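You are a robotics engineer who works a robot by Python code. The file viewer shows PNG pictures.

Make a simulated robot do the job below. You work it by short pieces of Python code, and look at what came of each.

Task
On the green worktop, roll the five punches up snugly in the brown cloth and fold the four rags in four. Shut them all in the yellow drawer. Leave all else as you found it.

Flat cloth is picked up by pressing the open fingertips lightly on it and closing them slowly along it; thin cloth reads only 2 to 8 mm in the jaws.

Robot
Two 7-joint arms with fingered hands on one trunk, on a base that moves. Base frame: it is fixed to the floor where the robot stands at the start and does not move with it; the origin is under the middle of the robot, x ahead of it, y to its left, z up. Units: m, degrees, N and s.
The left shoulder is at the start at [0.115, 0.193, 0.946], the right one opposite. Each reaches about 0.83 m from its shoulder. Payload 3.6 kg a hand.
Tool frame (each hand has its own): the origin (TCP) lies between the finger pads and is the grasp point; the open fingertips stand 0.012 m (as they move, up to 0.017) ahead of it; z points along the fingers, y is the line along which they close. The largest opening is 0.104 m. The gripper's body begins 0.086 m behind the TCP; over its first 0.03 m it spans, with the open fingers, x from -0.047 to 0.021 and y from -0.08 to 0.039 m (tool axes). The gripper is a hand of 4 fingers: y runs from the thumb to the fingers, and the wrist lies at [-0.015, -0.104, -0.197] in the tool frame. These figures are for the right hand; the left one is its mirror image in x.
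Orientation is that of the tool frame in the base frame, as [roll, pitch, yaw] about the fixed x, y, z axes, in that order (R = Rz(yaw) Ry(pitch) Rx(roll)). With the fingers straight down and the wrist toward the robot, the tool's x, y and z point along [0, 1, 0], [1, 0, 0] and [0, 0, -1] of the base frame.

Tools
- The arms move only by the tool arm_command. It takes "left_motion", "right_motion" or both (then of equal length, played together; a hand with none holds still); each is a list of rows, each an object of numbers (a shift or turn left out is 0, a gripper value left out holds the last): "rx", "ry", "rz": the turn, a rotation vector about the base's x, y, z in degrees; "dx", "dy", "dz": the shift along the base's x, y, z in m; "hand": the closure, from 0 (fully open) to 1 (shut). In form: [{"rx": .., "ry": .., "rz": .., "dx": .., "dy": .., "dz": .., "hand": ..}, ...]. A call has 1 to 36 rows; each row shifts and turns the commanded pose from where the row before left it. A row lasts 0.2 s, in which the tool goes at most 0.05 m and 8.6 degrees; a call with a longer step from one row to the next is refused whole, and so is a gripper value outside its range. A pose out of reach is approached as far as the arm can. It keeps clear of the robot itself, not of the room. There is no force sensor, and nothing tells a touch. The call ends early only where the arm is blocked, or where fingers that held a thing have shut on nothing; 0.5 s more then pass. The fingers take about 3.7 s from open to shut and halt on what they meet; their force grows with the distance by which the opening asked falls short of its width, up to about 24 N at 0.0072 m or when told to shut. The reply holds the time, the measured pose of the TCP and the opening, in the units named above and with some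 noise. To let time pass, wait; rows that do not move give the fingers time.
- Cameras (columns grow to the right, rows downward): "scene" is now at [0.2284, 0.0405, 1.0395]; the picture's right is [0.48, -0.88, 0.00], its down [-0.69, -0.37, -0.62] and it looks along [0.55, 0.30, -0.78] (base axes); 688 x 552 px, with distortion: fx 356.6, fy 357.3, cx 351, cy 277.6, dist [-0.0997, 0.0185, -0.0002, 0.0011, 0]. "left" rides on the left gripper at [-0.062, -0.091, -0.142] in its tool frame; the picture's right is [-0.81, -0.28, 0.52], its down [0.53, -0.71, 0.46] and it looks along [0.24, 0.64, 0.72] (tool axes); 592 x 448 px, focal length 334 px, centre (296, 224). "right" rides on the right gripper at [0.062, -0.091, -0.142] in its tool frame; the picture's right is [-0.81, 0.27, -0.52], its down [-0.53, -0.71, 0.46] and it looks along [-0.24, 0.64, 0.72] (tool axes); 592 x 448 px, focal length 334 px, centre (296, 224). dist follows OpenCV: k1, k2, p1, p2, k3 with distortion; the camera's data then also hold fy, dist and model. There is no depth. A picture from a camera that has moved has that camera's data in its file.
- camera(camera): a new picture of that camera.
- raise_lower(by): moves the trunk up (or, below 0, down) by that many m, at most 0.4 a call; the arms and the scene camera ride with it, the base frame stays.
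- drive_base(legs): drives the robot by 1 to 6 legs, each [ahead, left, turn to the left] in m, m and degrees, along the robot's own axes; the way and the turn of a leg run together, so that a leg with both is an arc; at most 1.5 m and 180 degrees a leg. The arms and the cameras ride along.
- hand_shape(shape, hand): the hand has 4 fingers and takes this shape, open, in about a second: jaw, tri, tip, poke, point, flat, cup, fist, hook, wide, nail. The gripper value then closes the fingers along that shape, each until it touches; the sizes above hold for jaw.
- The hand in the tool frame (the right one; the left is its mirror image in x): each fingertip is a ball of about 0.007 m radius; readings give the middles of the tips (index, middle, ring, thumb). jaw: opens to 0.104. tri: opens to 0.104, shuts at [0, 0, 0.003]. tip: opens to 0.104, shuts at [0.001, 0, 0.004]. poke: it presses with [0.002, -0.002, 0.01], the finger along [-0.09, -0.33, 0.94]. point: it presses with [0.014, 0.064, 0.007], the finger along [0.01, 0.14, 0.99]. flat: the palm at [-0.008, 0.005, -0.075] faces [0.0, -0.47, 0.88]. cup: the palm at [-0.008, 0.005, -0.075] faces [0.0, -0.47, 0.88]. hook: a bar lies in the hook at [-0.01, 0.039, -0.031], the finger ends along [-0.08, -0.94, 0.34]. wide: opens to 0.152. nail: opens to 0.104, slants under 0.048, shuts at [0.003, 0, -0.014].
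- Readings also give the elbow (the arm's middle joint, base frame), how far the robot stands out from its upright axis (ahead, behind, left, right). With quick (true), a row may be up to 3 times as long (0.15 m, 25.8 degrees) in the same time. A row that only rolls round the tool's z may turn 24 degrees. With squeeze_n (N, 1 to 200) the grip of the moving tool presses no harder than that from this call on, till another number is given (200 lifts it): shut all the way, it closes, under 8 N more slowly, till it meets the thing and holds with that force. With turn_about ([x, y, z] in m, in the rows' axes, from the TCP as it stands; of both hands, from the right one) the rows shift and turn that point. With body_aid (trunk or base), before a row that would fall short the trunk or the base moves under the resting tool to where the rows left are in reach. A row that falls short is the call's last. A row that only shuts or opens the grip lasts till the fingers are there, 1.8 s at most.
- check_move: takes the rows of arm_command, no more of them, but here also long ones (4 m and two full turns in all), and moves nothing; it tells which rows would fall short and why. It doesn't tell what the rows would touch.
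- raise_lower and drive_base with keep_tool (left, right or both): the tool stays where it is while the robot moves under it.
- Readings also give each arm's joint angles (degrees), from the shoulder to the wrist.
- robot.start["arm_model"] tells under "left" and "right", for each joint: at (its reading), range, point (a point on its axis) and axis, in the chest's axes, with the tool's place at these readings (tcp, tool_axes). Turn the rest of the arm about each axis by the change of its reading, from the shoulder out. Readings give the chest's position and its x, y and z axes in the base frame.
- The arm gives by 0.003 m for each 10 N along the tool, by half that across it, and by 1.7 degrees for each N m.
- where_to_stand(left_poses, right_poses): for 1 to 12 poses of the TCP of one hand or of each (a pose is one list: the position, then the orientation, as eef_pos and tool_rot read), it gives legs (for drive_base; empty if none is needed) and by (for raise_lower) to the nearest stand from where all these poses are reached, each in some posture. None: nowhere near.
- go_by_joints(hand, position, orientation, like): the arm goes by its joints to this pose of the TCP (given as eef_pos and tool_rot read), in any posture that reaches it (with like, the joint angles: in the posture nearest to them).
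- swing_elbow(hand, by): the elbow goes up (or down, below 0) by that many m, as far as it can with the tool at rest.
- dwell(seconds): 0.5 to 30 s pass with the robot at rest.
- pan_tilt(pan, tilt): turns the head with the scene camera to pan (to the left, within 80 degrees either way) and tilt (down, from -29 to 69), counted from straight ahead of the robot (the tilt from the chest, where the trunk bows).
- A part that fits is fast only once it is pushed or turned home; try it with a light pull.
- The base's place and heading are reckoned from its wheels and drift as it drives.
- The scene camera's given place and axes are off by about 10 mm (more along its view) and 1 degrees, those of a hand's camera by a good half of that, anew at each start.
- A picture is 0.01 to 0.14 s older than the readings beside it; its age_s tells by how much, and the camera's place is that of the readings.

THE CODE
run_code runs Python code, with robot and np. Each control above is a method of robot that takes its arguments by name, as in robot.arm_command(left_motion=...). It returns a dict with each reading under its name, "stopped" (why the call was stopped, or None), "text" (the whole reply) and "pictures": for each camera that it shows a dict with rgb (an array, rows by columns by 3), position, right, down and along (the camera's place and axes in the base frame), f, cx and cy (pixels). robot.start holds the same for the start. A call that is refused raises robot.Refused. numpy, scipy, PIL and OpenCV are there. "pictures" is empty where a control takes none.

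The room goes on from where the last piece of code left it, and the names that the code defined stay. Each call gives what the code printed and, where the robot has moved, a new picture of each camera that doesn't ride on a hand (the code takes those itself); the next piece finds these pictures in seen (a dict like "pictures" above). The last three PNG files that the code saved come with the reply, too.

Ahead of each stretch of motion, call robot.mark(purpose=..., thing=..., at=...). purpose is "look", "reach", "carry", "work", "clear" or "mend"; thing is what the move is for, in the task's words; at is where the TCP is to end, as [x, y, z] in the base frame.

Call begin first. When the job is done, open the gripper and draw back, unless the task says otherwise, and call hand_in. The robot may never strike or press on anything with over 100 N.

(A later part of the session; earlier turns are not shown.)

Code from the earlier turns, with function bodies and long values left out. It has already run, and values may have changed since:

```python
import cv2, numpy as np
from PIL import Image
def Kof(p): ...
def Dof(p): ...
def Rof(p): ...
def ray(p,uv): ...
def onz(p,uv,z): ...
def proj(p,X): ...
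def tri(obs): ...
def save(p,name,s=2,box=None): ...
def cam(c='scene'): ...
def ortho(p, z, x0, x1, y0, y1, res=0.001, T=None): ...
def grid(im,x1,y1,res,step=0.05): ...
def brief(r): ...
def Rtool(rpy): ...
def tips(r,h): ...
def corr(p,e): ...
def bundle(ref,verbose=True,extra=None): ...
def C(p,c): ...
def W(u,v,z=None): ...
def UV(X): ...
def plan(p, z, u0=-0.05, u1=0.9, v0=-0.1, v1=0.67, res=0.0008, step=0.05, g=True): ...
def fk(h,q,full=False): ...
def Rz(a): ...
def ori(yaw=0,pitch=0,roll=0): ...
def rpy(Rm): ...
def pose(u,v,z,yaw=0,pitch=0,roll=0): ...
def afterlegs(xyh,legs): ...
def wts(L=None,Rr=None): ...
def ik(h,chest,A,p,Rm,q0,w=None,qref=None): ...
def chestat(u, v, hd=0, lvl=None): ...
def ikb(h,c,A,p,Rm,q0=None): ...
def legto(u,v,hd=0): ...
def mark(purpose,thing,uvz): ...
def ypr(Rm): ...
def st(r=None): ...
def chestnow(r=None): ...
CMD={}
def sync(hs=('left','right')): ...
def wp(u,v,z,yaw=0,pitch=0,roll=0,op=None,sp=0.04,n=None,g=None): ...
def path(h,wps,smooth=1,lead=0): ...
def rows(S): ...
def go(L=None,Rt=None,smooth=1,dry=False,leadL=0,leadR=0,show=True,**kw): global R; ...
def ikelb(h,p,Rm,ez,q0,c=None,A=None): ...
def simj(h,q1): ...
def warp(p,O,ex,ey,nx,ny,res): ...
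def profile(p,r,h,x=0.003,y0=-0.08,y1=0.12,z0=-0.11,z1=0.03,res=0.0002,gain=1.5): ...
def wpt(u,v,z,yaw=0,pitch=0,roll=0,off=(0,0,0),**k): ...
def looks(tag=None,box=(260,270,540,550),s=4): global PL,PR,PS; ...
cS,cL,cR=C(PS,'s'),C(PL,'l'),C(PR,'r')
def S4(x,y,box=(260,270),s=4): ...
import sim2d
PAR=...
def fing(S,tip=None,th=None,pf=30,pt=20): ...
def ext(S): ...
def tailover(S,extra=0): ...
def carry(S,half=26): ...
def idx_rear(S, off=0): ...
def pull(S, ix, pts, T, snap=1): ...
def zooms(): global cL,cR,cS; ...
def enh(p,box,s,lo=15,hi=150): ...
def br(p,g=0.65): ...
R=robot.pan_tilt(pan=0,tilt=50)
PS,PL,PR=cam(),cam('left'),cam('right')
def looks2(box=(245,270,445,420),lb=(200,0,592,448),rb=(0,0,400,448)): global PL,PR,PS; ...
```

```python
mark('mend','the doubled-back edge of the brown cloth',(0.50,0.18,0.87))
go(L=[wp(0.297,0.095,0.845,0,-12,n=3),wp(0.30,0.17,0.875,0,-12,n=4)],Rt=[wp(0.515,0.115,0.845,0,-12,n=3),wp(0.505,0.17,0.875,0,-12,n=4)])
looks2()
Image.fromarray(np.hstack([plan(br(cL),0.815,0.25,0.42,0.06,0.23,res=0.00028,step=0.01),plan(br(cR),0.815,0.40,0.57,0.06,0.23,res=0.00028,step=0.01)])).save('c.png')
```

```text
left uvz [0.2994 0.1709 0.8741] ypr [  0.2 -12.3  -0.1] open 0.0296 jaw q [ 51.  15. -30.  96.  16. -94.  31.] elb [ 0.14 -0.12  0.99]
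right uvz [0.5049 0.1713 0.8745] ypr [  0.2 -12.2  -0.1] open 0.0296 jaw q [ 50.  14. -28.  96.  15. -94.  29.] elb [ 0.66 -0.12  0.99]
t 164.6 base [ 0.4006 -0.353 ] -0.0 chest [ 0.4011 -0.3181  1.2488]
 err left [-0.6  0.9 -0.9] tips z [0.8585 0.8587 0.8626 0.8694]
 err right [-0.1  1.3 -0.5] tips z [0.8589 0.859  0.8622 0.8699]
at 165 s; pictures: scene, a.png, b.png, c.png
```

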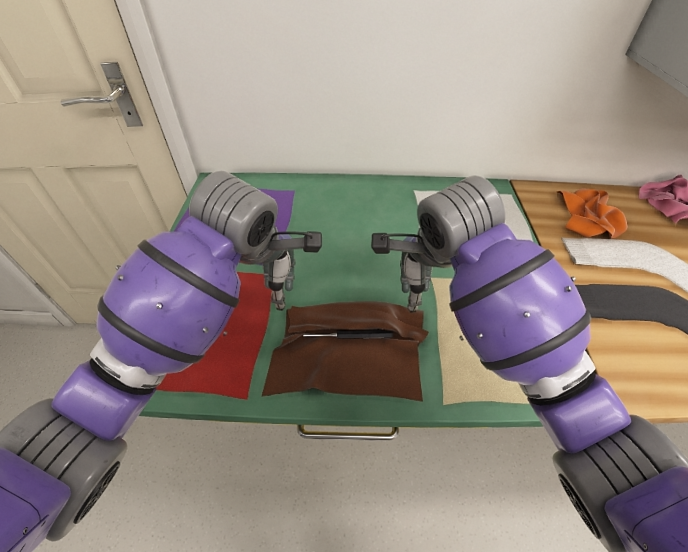

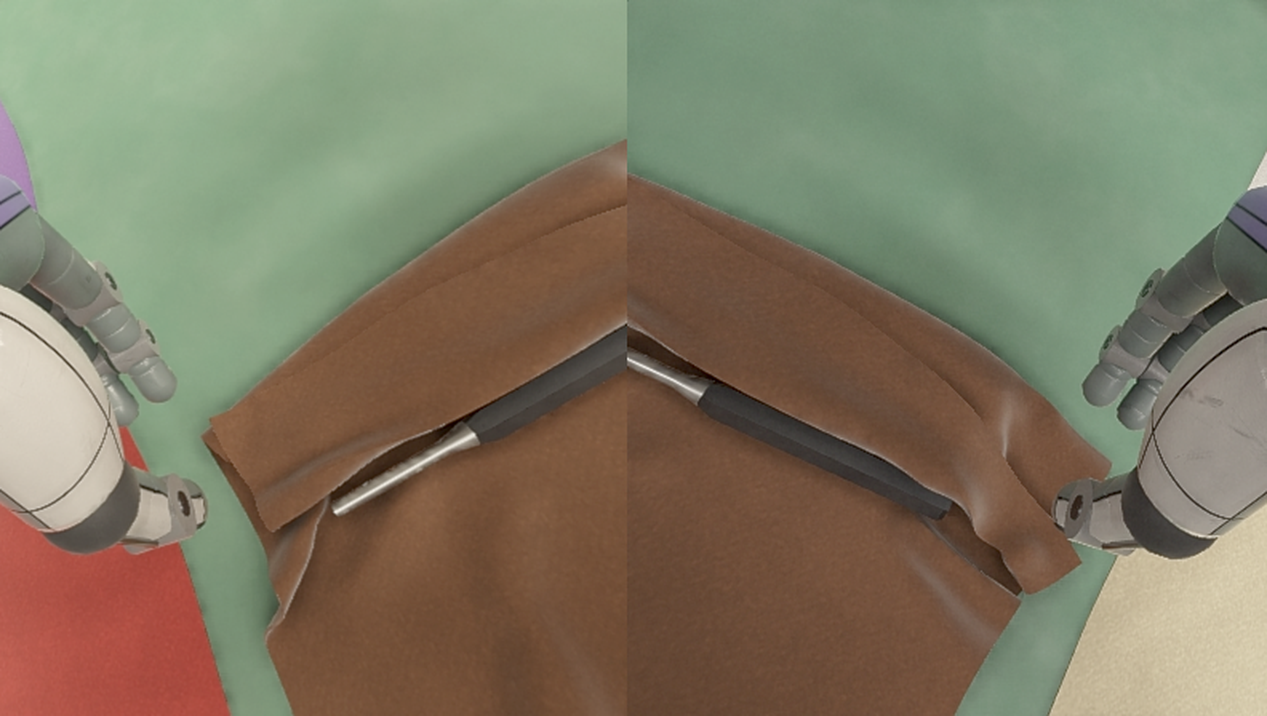

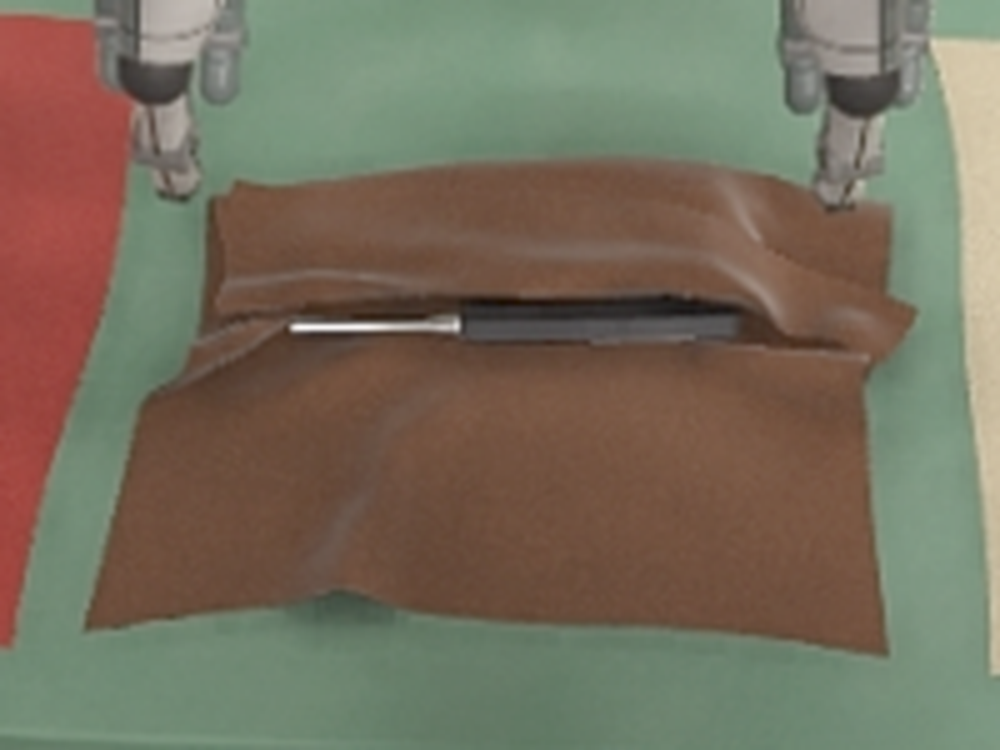

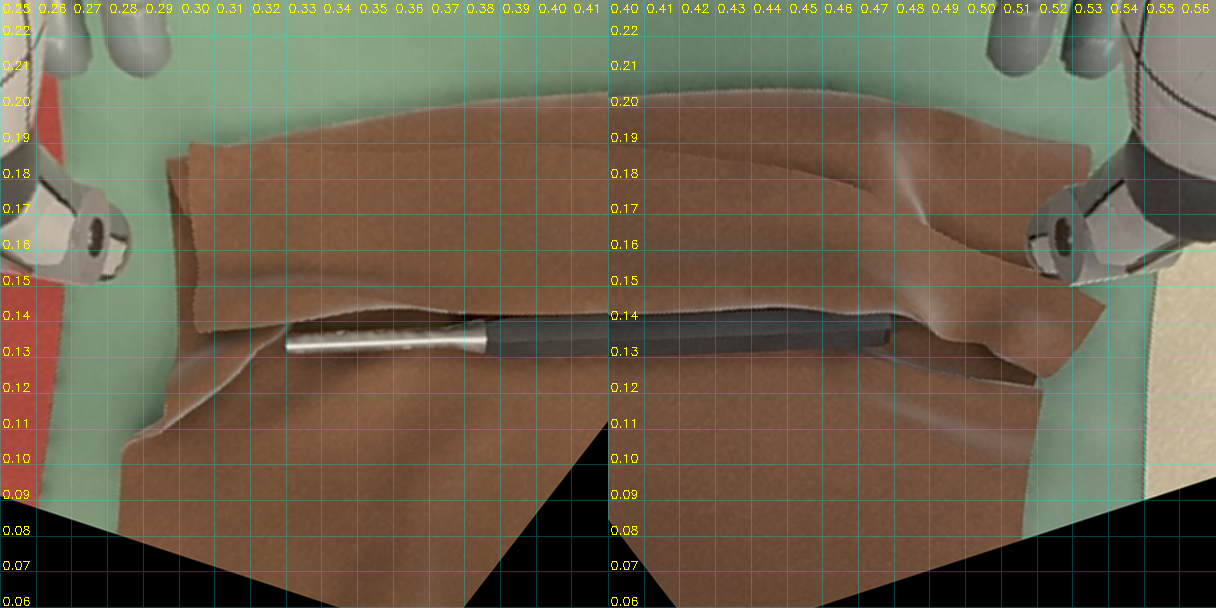

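```python
st()
looks2()
```

```text
left uvz [0.2994 0.1709 0.8741] ypr [  0.2 -12.3  -0.1] open 0.0296 jaw q [ 51.  15. -30.  96.  16. -94.  31.] elb [ 0.14 -0.12  0.99]
right uvz [0.5049 0.1713 0.8745] ypr [  0.2 -12.2  -0.1] open 0.0296 jaw q [ 50.  14. -28.  96.  15. -94.  29.] elb [ 0.66 -0.12  0.99]
t 164.6 base [ 0.4006 -0.353 ] -0.0 chest [ 0.4011 -0.3181  1.2488]
at 165 s; pictures: a.png, b.png
```

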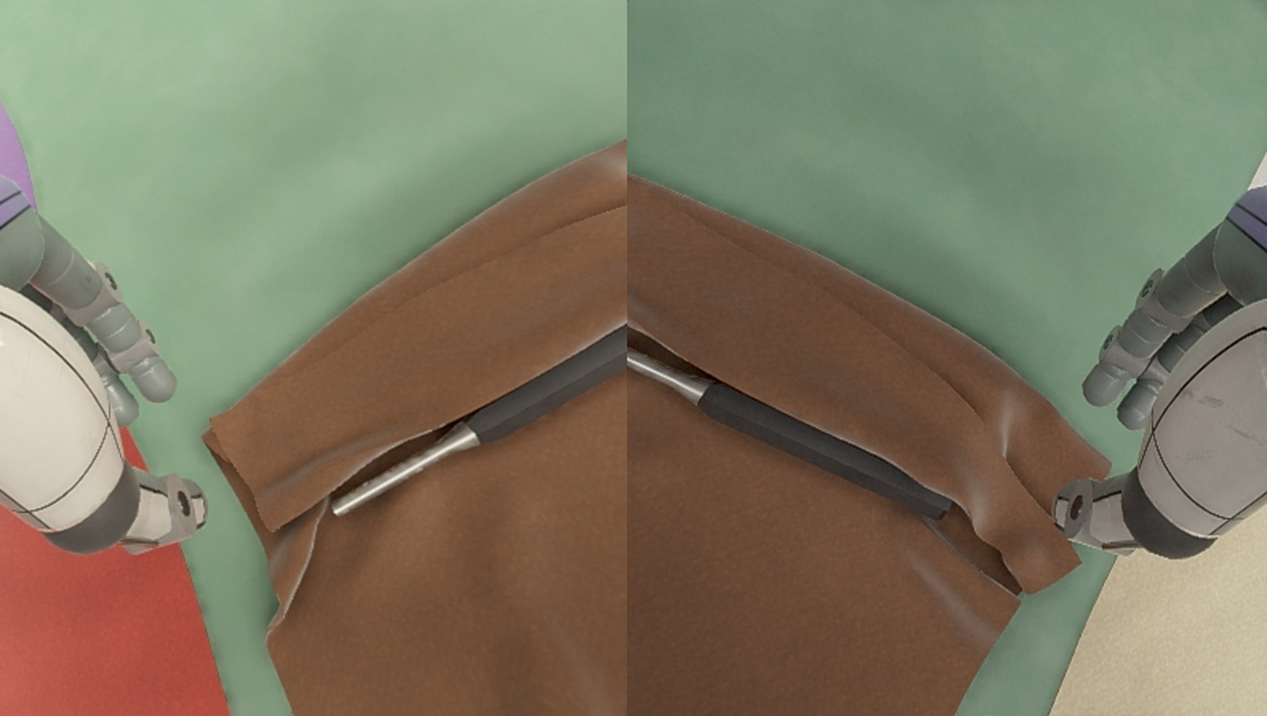

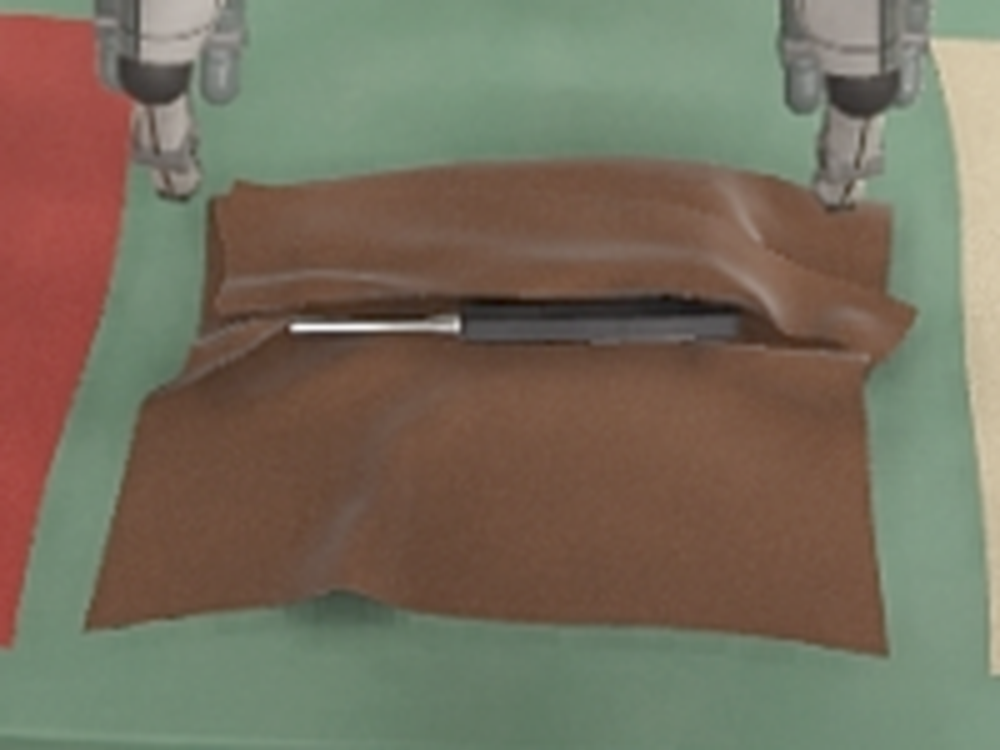

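```python
Image.fromarray(enh(PR,(180,200,340,420),5,15,170)).save('a.png')
Image.fromarray(enh(PL,(300,210,520,420),5,15,170)).save('b.png')
Image.fromarray(enh(PS,(380,295,440,360),14,15,170)).save('c.png')
print(UV(cS['position']),UV(cL['position']),UV(cR['position']))
```

```text
[ 0.4083 -0.1787  1.3286] [0.355  0.109  1.0307] [0.4448 0.1091 1.0338]
at 165 s; pictures: a.png, b.png, c.png
```

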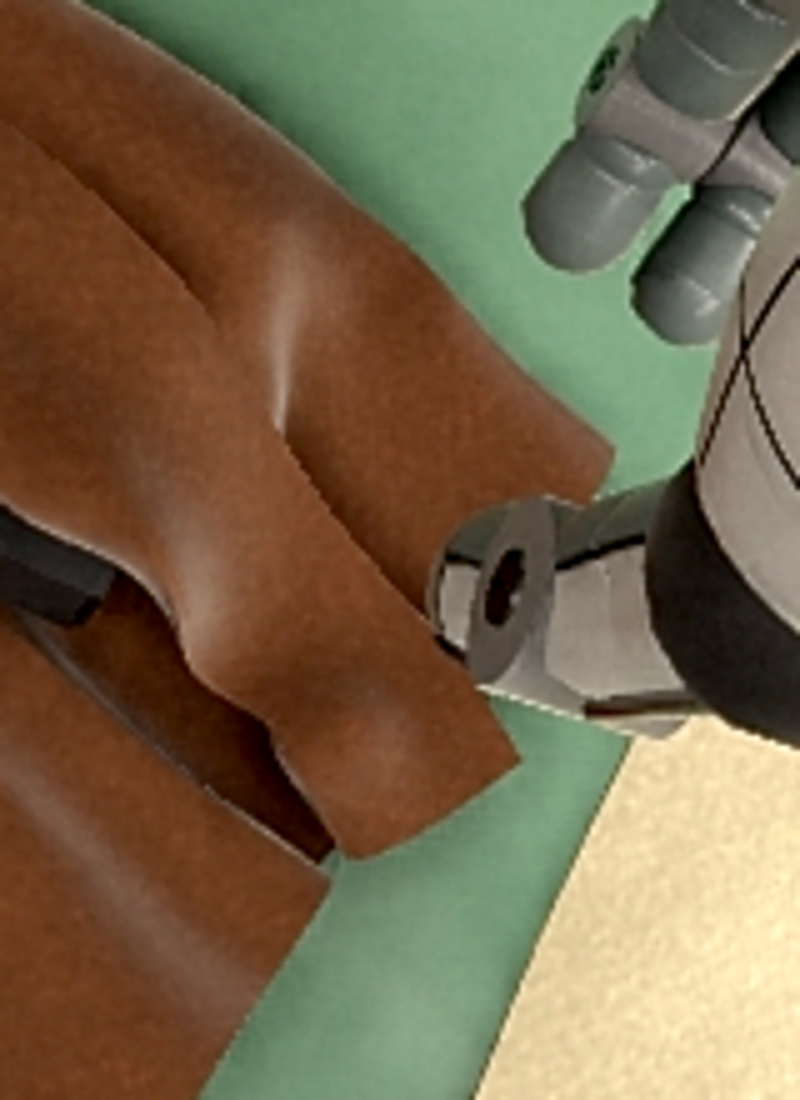

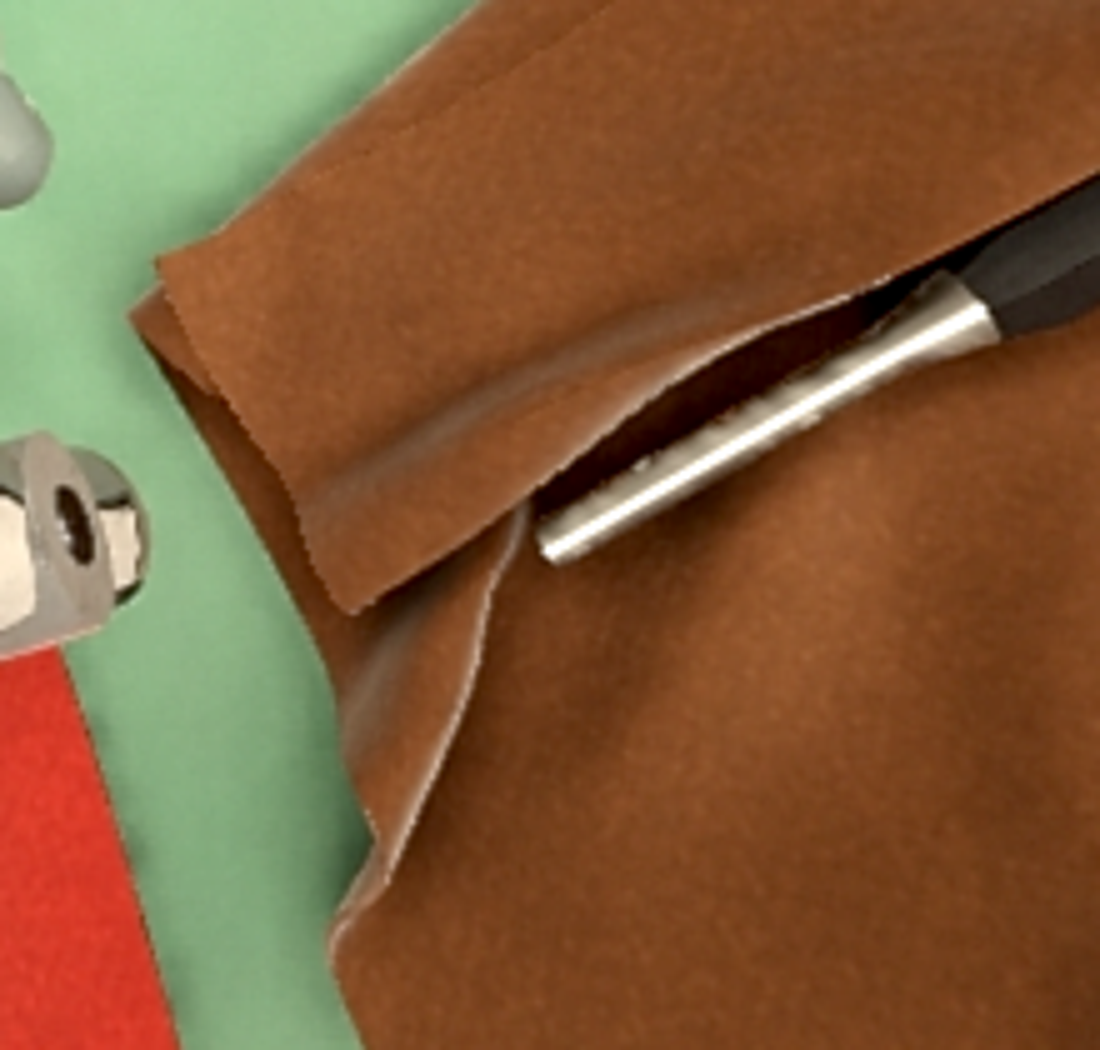

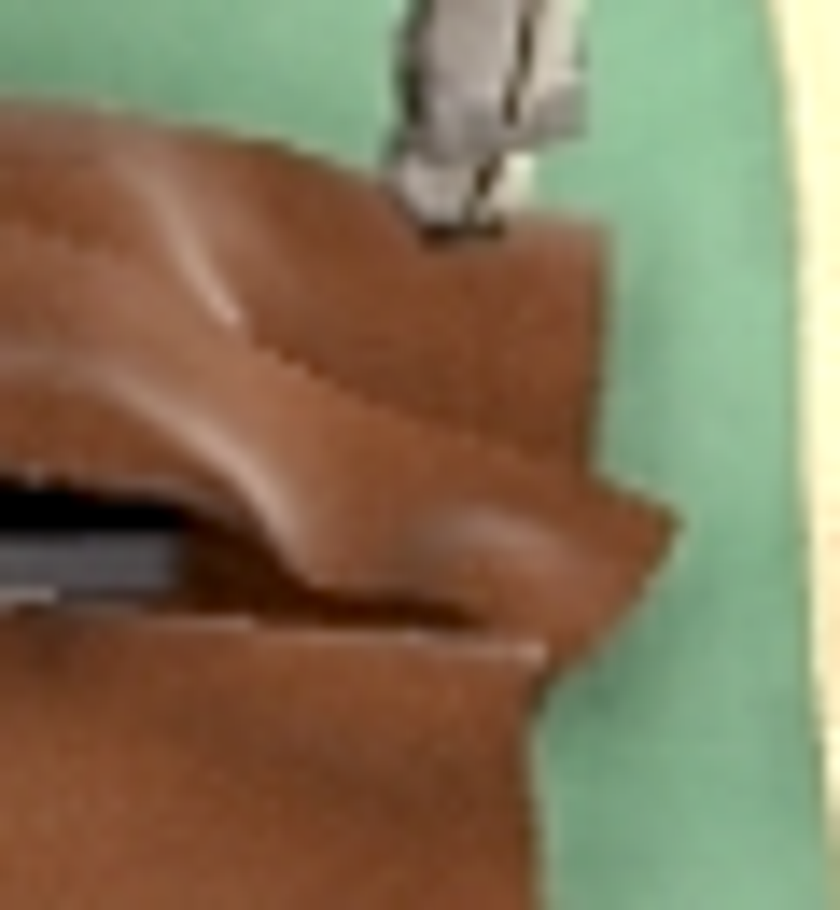

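```python
def T2(*a):
    r=tri(list(a))
    X=r[0] if isinstance(r,tuple) else r
    return np.round(UV(X),4), (r[1] if isinstance(r,tuple) else None)
print('R corner',T2((cR,(283.6,352)),(cS,(428.2,331.8))))
print('R ruck',T2((cR,(245.6,375.6)),(cS,(418.4,340.9))))
print('R rear',T2((cR,(302.4,290)),(cS,(423,311))))
print('L corner',T2((cL,(331.2,261.6)),(cS,(291,305.8))))
print('L rear',T2((cL,(325.6,272.6)),(cS,(287,309))))
print('L crease',T2((cL,(370.4,332.4)),(cS,(287.8,331))))
print('L ruck',T2((cL,(377,386)),(cS,(277,346.5))))
print('pin tip',T2((cL,(409,320)),(cS,(302.4,335))))
a=plan(br(cR),0.812,0.38,0.60,0.08,0.24,res=0.0003,step=0.02);b=plan(br(cL),0.812,0.25,0.45,0.08,0.24,res=0.0003,step=0.02)
Image.fromarray(np.hstack([b,a])).save('a.png')
```

```text
R corner (array([0.5413, 0.1449, 0.809 ]), [array([-0.8, -0. ]), array([ 0.3, -0.1])])
R ruck (array([0.52  , 0.1208, 0.8186]), [array([-0.,  0.]), array([0., 0.])])
R rear (array([0.5388, 0.1923, 0.8033]), [array([-1.1,  0. ]), array([ 0.4, -0.3])])
L corner (array([0.3018, 0.1917, 0.8108]), [array([-1.3,  0.5]), array([0.5, 0.1])])
L rear (array([0.2936, 0.1888, 0.805 ]), [array([-0.4,  0.2]), array([0.2, 0.1])])
L crease (array([0.304 , 0.1372, 0.814 ]), [array([-2.3,  1. ]), array([0.9, 0.2])])
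L ruck (array([0.2904, 0.1092, 0.8097]), [array([-4.4,  1.6]), array([1.7, 0.4])])
pin tip (array([0.3283, 0.1338, 0.8085]), [array([-1.8,  1.1]), array([0.8, 0. ])])
at 165 s; pictures: a.png
```

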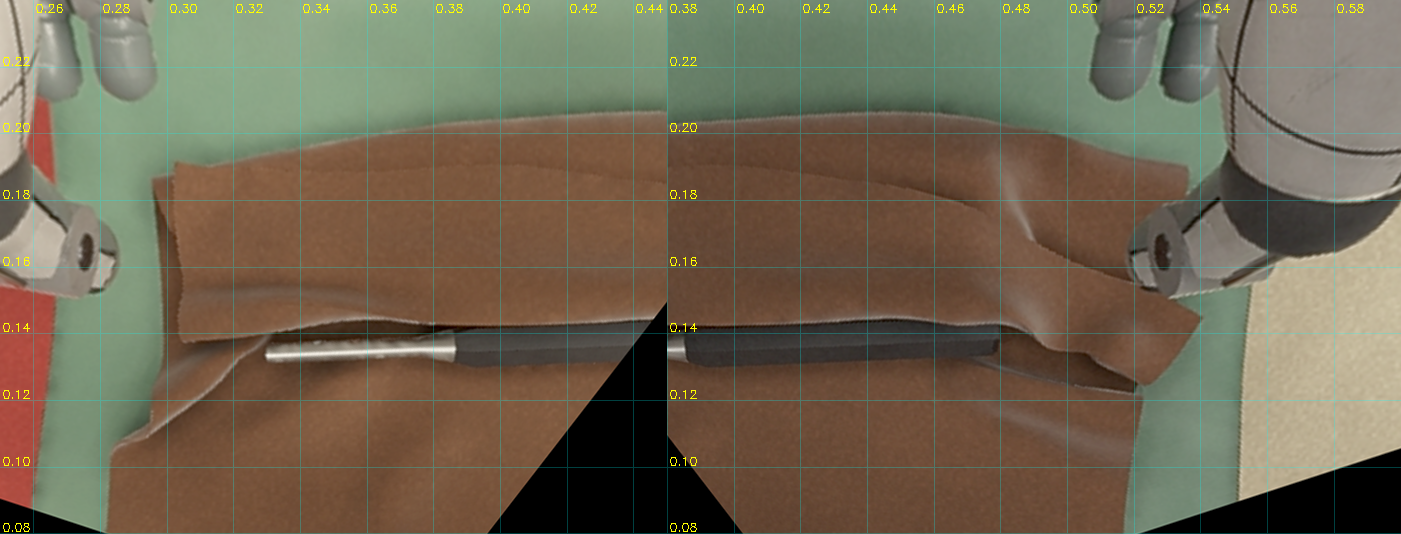

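```python
def curve3(pa,A,pb,B,zs=np.arange(0.800,0.86,0.0002)):
    B=np.array(B,float);t=np.linspace(0,len(B)-1,400);Bd=np.c_[np.interp(t,range(len(B)),B[:,0]),np.interp(t,range(len(B)),B[:,1])]
    out=[]
    for a in A:
        X=np.array([onz(pa,a,z)[0] for z in zs]);q=proj(pb,X)
        d=np.linalg.norm(q[:,None]-Bd[None],axis=2).min(1);i=d.argmin();out.append(np.r_[UV(X[i]),d[i]])
    return np.array(out)
A=np.array([(0,120),(100,200),(190,285),(220,325),(280,430),(330,500),(380,570),(430,625),(480,690),(520,762)])/5+[180,200]-0.4
B=np.array([(0,230),(100,255),(170,290),(245,335),(320,378),(400,410),(500,448),(590,478),(682,520)])/14+[380,295]-0.46
print(curve3(cR,A,cS,B))
A=np.array([(0,495),(60,530),(120,560),(170,610),(190,670),(270,725),(280,770),(345,855)])/5+[180,200]-0.4
B=np.array([(0,478),(100,487),(180,510),(250,545),(310,585),(400,600),(480,625),(545,670)])/14+[380,295]-0.46
print('crease');print(curve3(cR,A,cS,B))
Image.fromarray(enh(PS,(275,292,440,352),7,40,150)).save('a.png')
Image.fromarray(enh(PR,(0,100,300,400),3.6,30,130)).save('b.png')
Image.fromarray(enh(PL,(300,80,592,380),3.6,30,150)).save('c.png')
```

```text
[[ 0.4375  0.1808  0.826  12.0324]
 [ 0.4533  0.1818  0.816   2.8146]
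 [ 0.469   0.1778  0.8164  0.0021]
 [ 0.4753  0.1755  0.8152  0.0239]
 [ 0.4898  0.1681  0.8116  0.0348]
 [ 0.5016  0.1643  0.807   0.0487]
 [ 0.5123  0.1591  0.8074  0.0169]
 [ 0.5231  0.1563  0.805   0.0112]
 [ 0.5339  0.1518  0.8048  0.0314]
 [ 0.5416  0.145   0.8096  0.5352]]
crease
[[0.4616 0.1428 0.8186 0.0512]
 [0.4701 0.1426 0.8172 0.0211]
 [0.4793 0.1437 0.8112 0.0412]
 [0.4892 0.1421 0.805  0.0198]
 [0.495  0.1365 0.8064 0.015 ]
 [0.5086 0.1352 0.804  0.0444]
 [0.5106 0.1302 0.8104 0.0264]
 [0.524  0.1248 0.8086 1.2516]]
at 165 s; pictures: a.png, b.png, c.png
```

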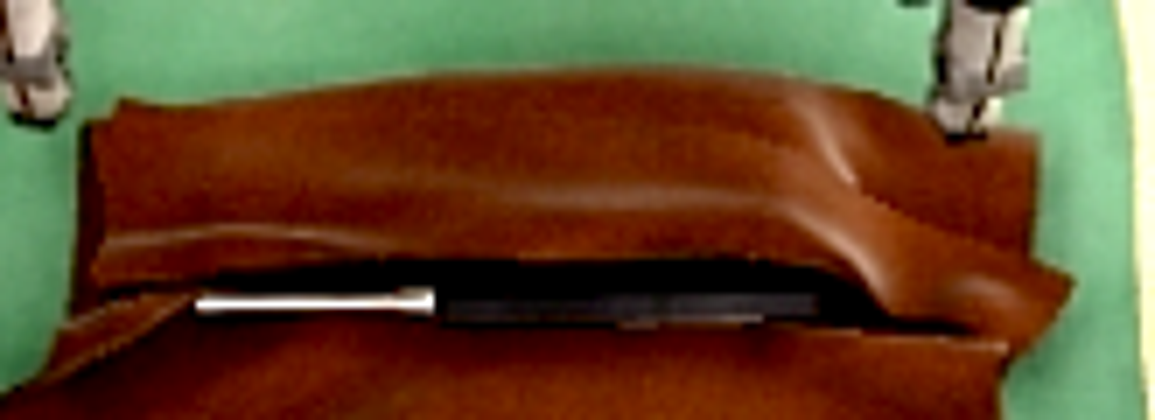

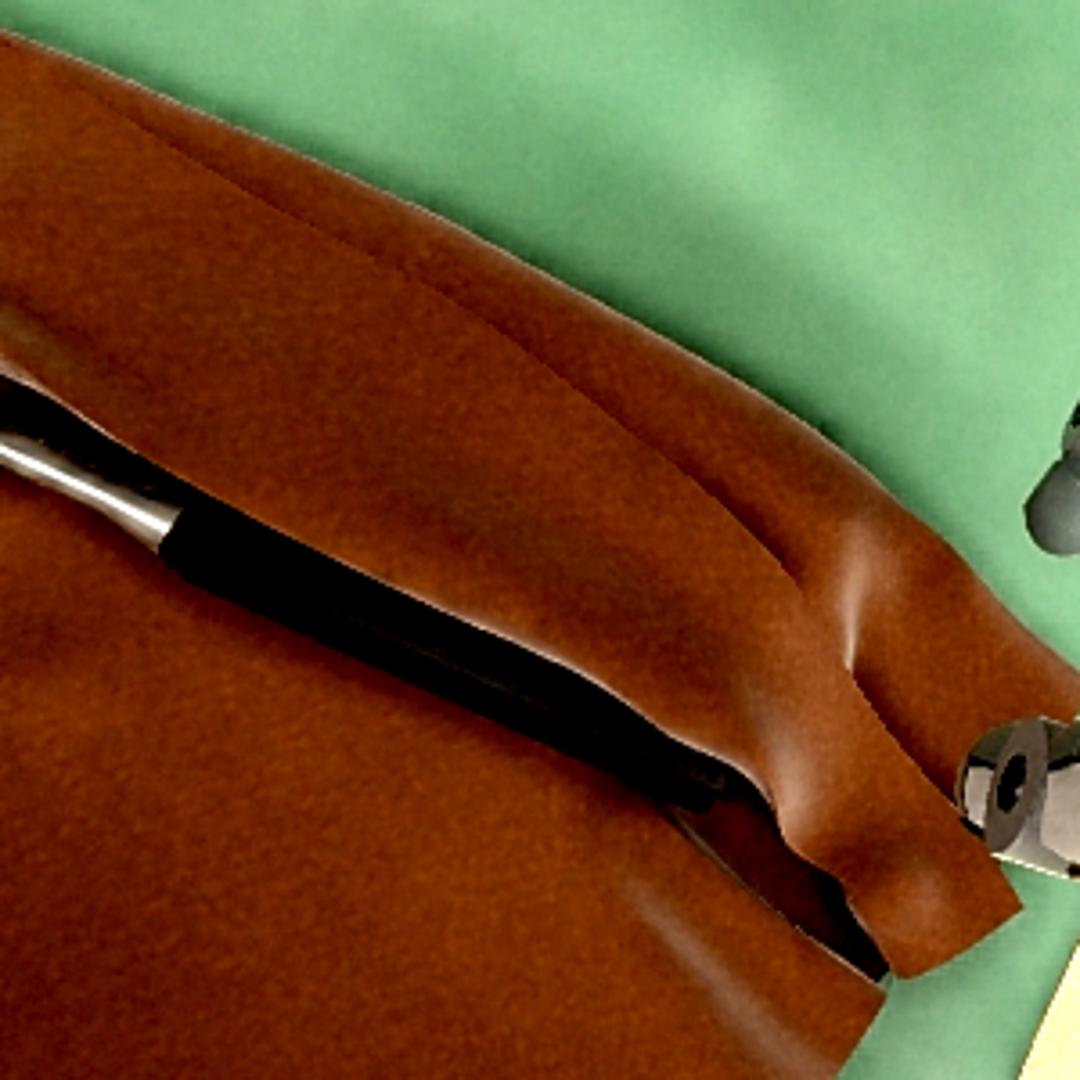

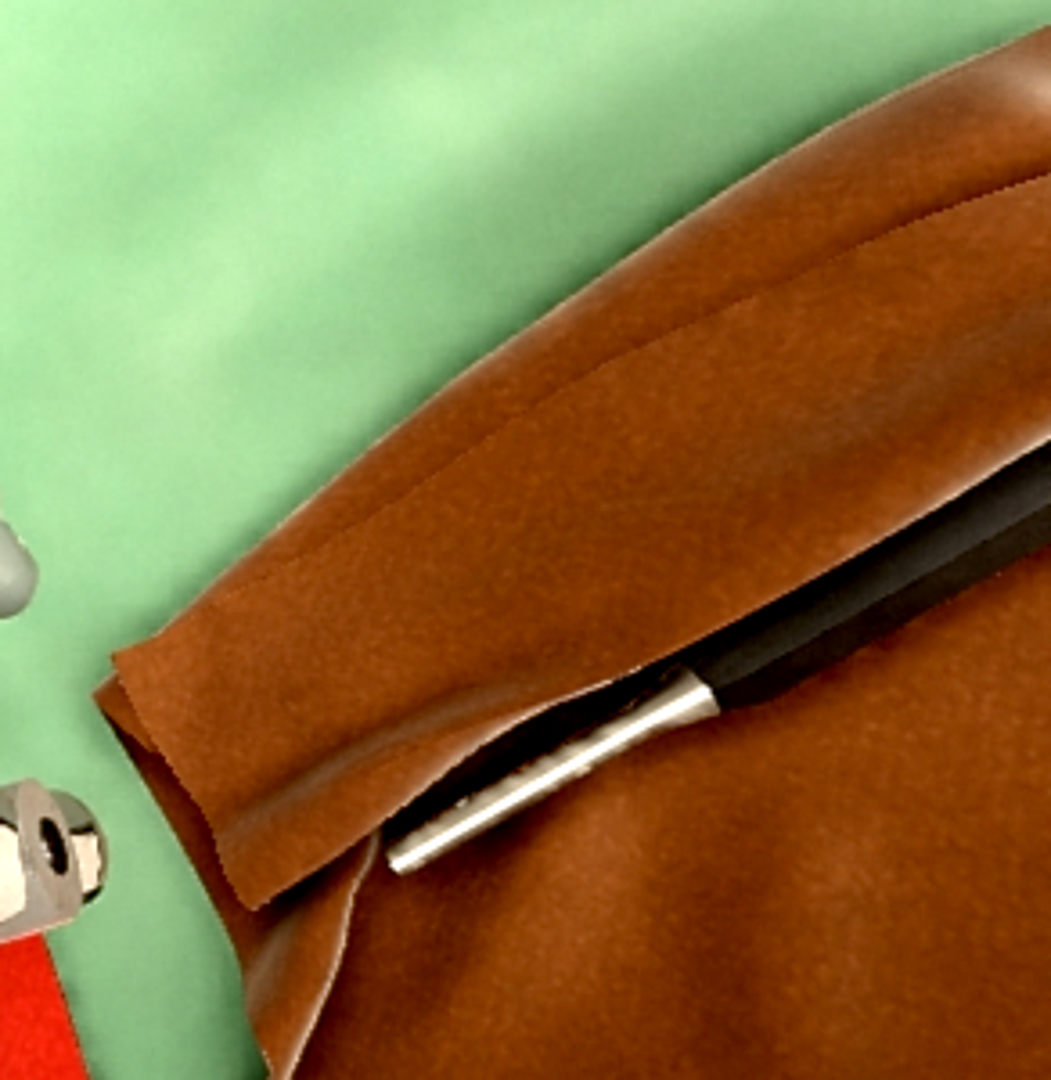

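```python
import linecache
import time
def resamp(pts,N=100,L=300.):
    pts=np.array(pts);s=np.r_[0,np.cumsum(np.abs(np.diff(pts)))];print('len',s[-1]);t=s[-1]-L+np.linspace(0,L,N)
    z=np.interp(t,s,pts.real)+1j*np.interp(t,s,pts.imag);z[t<0]=pts[0]+t[t<0];return z
arc=lambda c,r,a0,a1,n=12:list(c+r*np.exp(1j*np.radians(np.linspace(a0,a1,n))))
pts=[30+1.25j]+arc(196+9.1j,7.85,-90,90)+arc(145+19j,2.05,270,90)+[160+19.6j,190+19.5j]
S0=sim2d.Sim(PAR,[x+9.1j for x in (135.5,150,164,178,193)])
S0.z[:]=resamp(pts)
t=time.time();S0.run(0.3);print(time.time()-t)
S1=S0.fork();S1.snap()
S1.put(*fing(S1,164+30j,150+30j,pf=10,pt=10))
S1.run(0.2,*fing(S1,164+25.5j,150+25.5j,pf=10,pt=10))
S1.run(1.6,*fing(S1,264+25.5j,250+25.5j,pf=10,pt=10),snap=5)
S1.draw('a.png',w=150,sc=1.4,H=55);print(time.time()-t)
```

```text
len 293.0662588135141
2.3416659832000732
13.362107992172241
at 165 s; pictures: a.png
```

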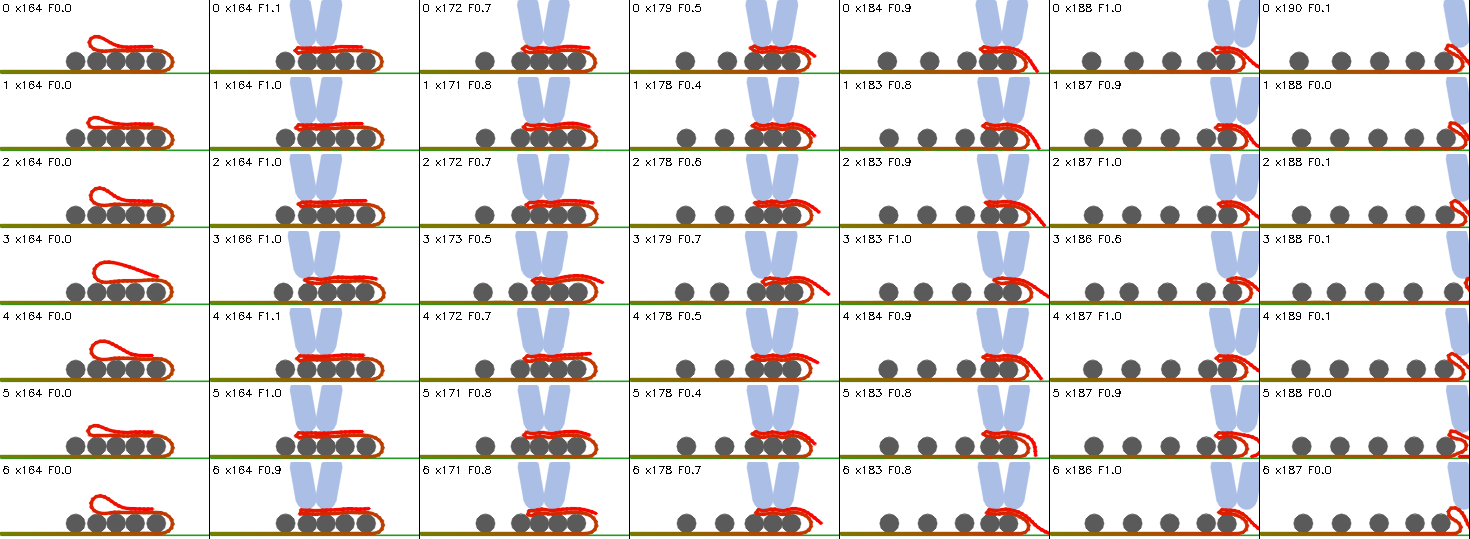

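```python
S2=S0.fork();S2.snap();t=time.time()
S2.run(0.5,pin=[(4,70+55j)],snap=0)
S2.run(0.5,pin=[(4,120+92j)],snap=1)
S2.run(1.6,pin=[(4,165+150j)],snap=4)
S2.run(1.0,pin=[(4,75+75j)],snap=1)
S2.run(0.5,pin=[(4,42+4j)],snap=1)
S2.draw('a.png',w=150,sc=1.3,H=70);print(time.time()-t)
for z,b,*_ in S2.frames: print(np.round(b.real.max(1)),np.round(z[:,-1].real))
```

```text
24.174906492233276
[193. 193. 193. 193. 193. 193. 193.] [190. 190. 190. 194. 190. 190. 190.]
[193. 193. 193. 193. 193. 193. 193.] [190. 190. 190. 194. 190. 190. 190.]
[193. 193. 193. 193. 193. 193. 193.] [191. 192. 191. 194. 192. 191. 192.]
[196. 197. 197. 196. 198. 196. 206.] [200. 202. 202. 197. 202. 201. 205.]
[205. 207. 207. 206. 207. 206. 221.] [220. 219. 221. 215. 217. 218. 203.]
[220. 222. 222. 221. 225. 221. 236.] [240. 240. 242. 226. 244. 239. 176.]
[226. 228. 229. 226. 232. 226. 239.] [252. 258. 255. 164. 289. 244. 182.]
[226. 229. 229. 226. 232. 226. 239.] [252. 261. 258. 164. 323. 244. 182.]
at 165 s; pictures: a.png
```

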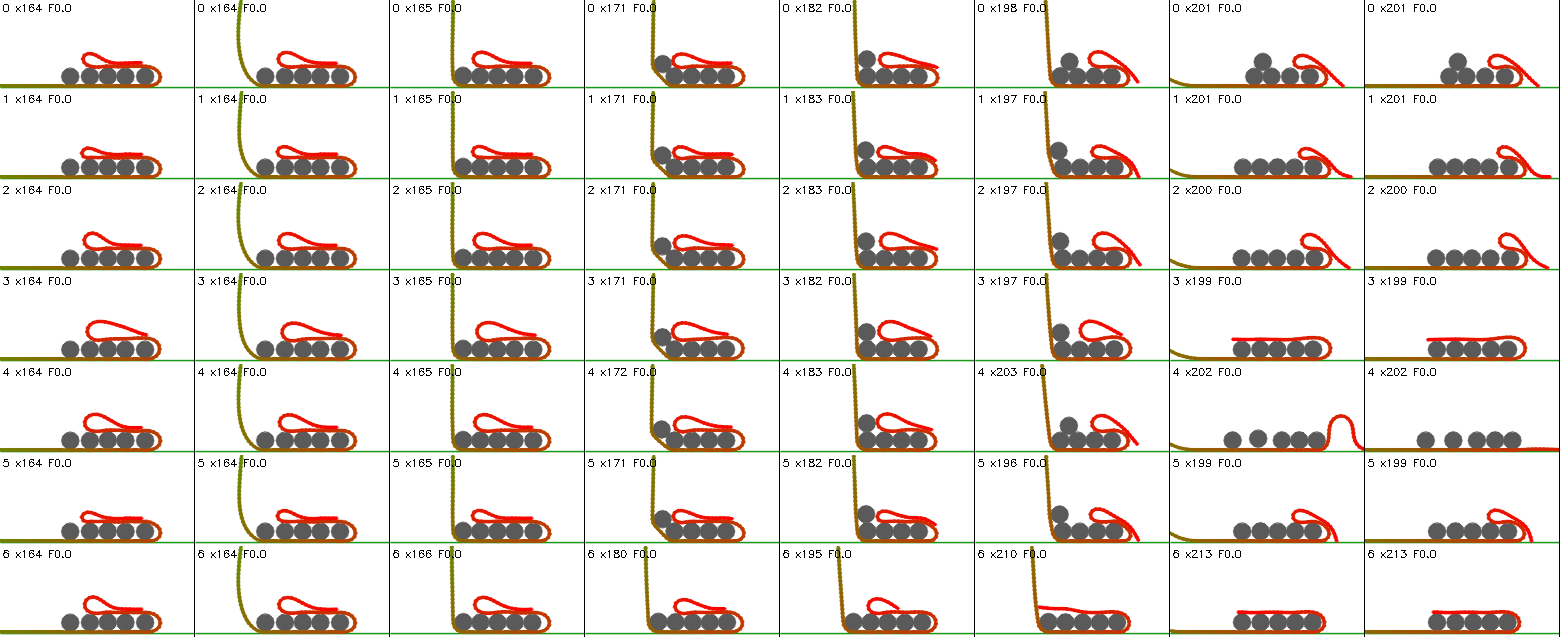

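```python
def avgcam(c='scene',n=4):
    ps=[cam(c) if c!='scene' else cam() for _ in range(n)]
    p=dict(ps[-1]);p['rgb']=np.mean([q['rgb'] for q in ps],0).astype(np.uint8);return p
PS=avgcam();cS=C(PS,'s')
Image.fromarray(plan(br(cS),0.802,0.22,0.60,-0.03,0.24,res=0.0003,step=0.02)).save('a.png')
```

```text
at 165 s; pictures: a.png
```

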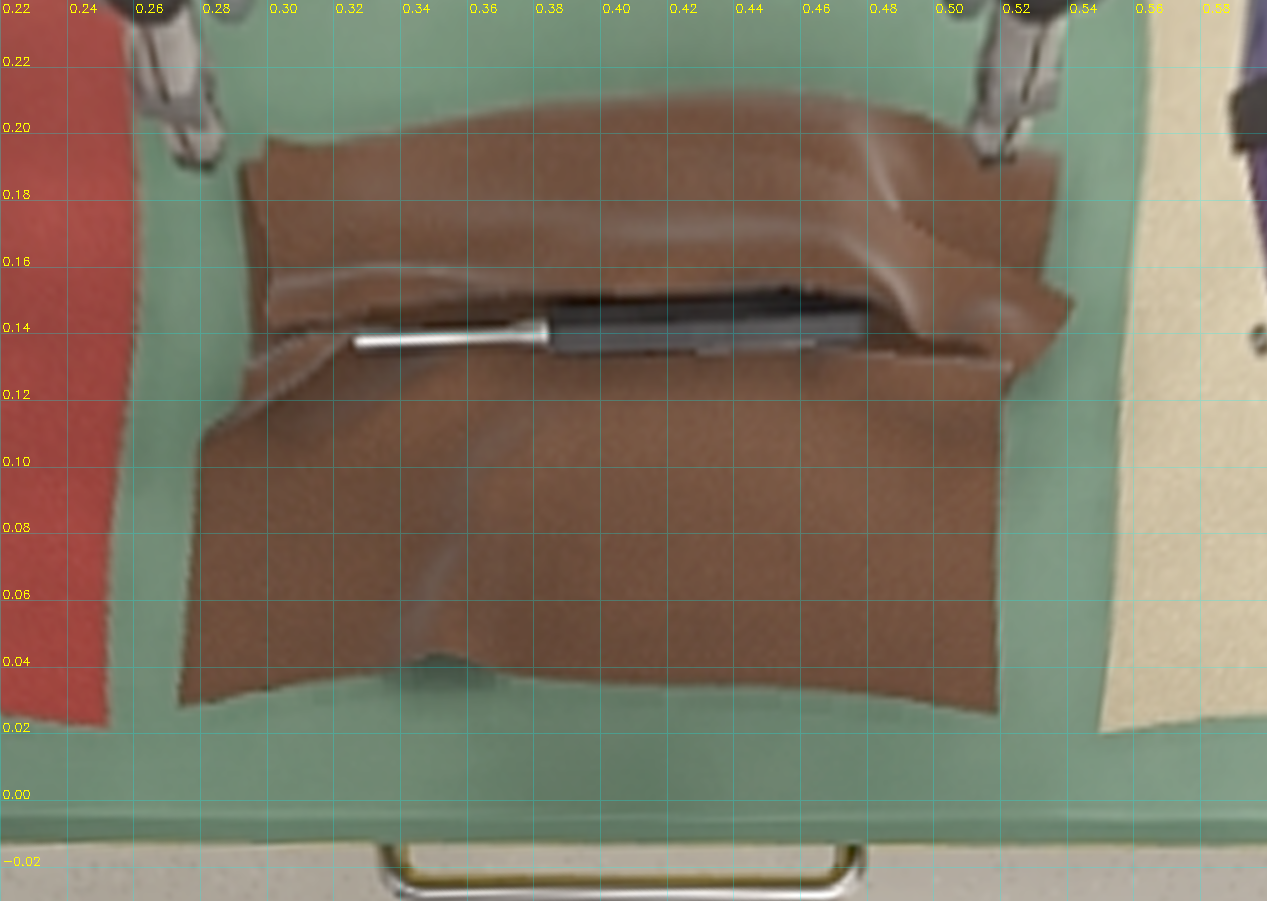

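```python
print(CMD['left'][2],CMD['right'][2])
mark('mend','near edge of the brown cloth',(0.298,0.054,0.811))
go(L=[wp(0.298,0.075,0.862,0,-1,op=0.036,sp=0.03),wp(0.298,0.054,0.828,0,1.5,sp=0.018)],
   Rt=[wp(0.498,0.072,0.862,0,-1,op=0.036,sp=0.03),wp(0.498,0.051,0.828,0,1.5,sp=0.018)],squeeze_n=20)
looks2(box=(235,270,455,430))
for h in ('left','right'): print(h,np.round([UV(x) for x in tips(R,h)],4))
a=plan(br(cL),0.802,0.24,0.42,-0.01,0.16,res=0.0003,step=0.02);b=plan(br(cR),0.802,0.38,0.56,-0.01,0.16,res=0.0003,step=0.02)
Image.fromarray(np.hstack([a,b])).save('c.png')
```

```text
0.7115384615384615 0.7115384615384615
left uvz [0.2975 0.0547 0.8276] ypr [-0.   1.6  0. ] open 0.0348 jaw q [ 24.  26. -36. 123.  -3. -81.  43.] elb [ 0.09 -0.26  0.95]
right uvz [0.4977 0.0514 0.8277] ypr [ 0.1  1.3 -0.2] open 0.0351 jaw q [ 23.  24. -35. 124.  -4. -82.  42.] elb [ 0.7  -0.26  0.95]
t 166.5 base [ 0.4006 -0.353 ] -0.0 chest [ 0.4011 -0.3183  1.2485]
 err left [-0.5  0.7 -0.4] tips z [0.8167 0.8179 0.8213 0.8167]
 err right [-0.3  0.4 -0.3] tips z [0.8174 0.8174 0.8213 0.8165]
left [[0.303  0.0802 0.8237]
 [0.2866 0.0812 0.8249]
 [0.2703 0.0809 0.8283]
 [0.2959 0.0293 0.8237]]
right [[0.4914 0.0767 0.8244]
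 [0.5089 0.0763 0.8244]
 [0.5253 0.0772 0.8283]
 [0.4972 0.0267 0.8235]]
at 166 s; pictures: scene, a.png, b.png, c.png
```

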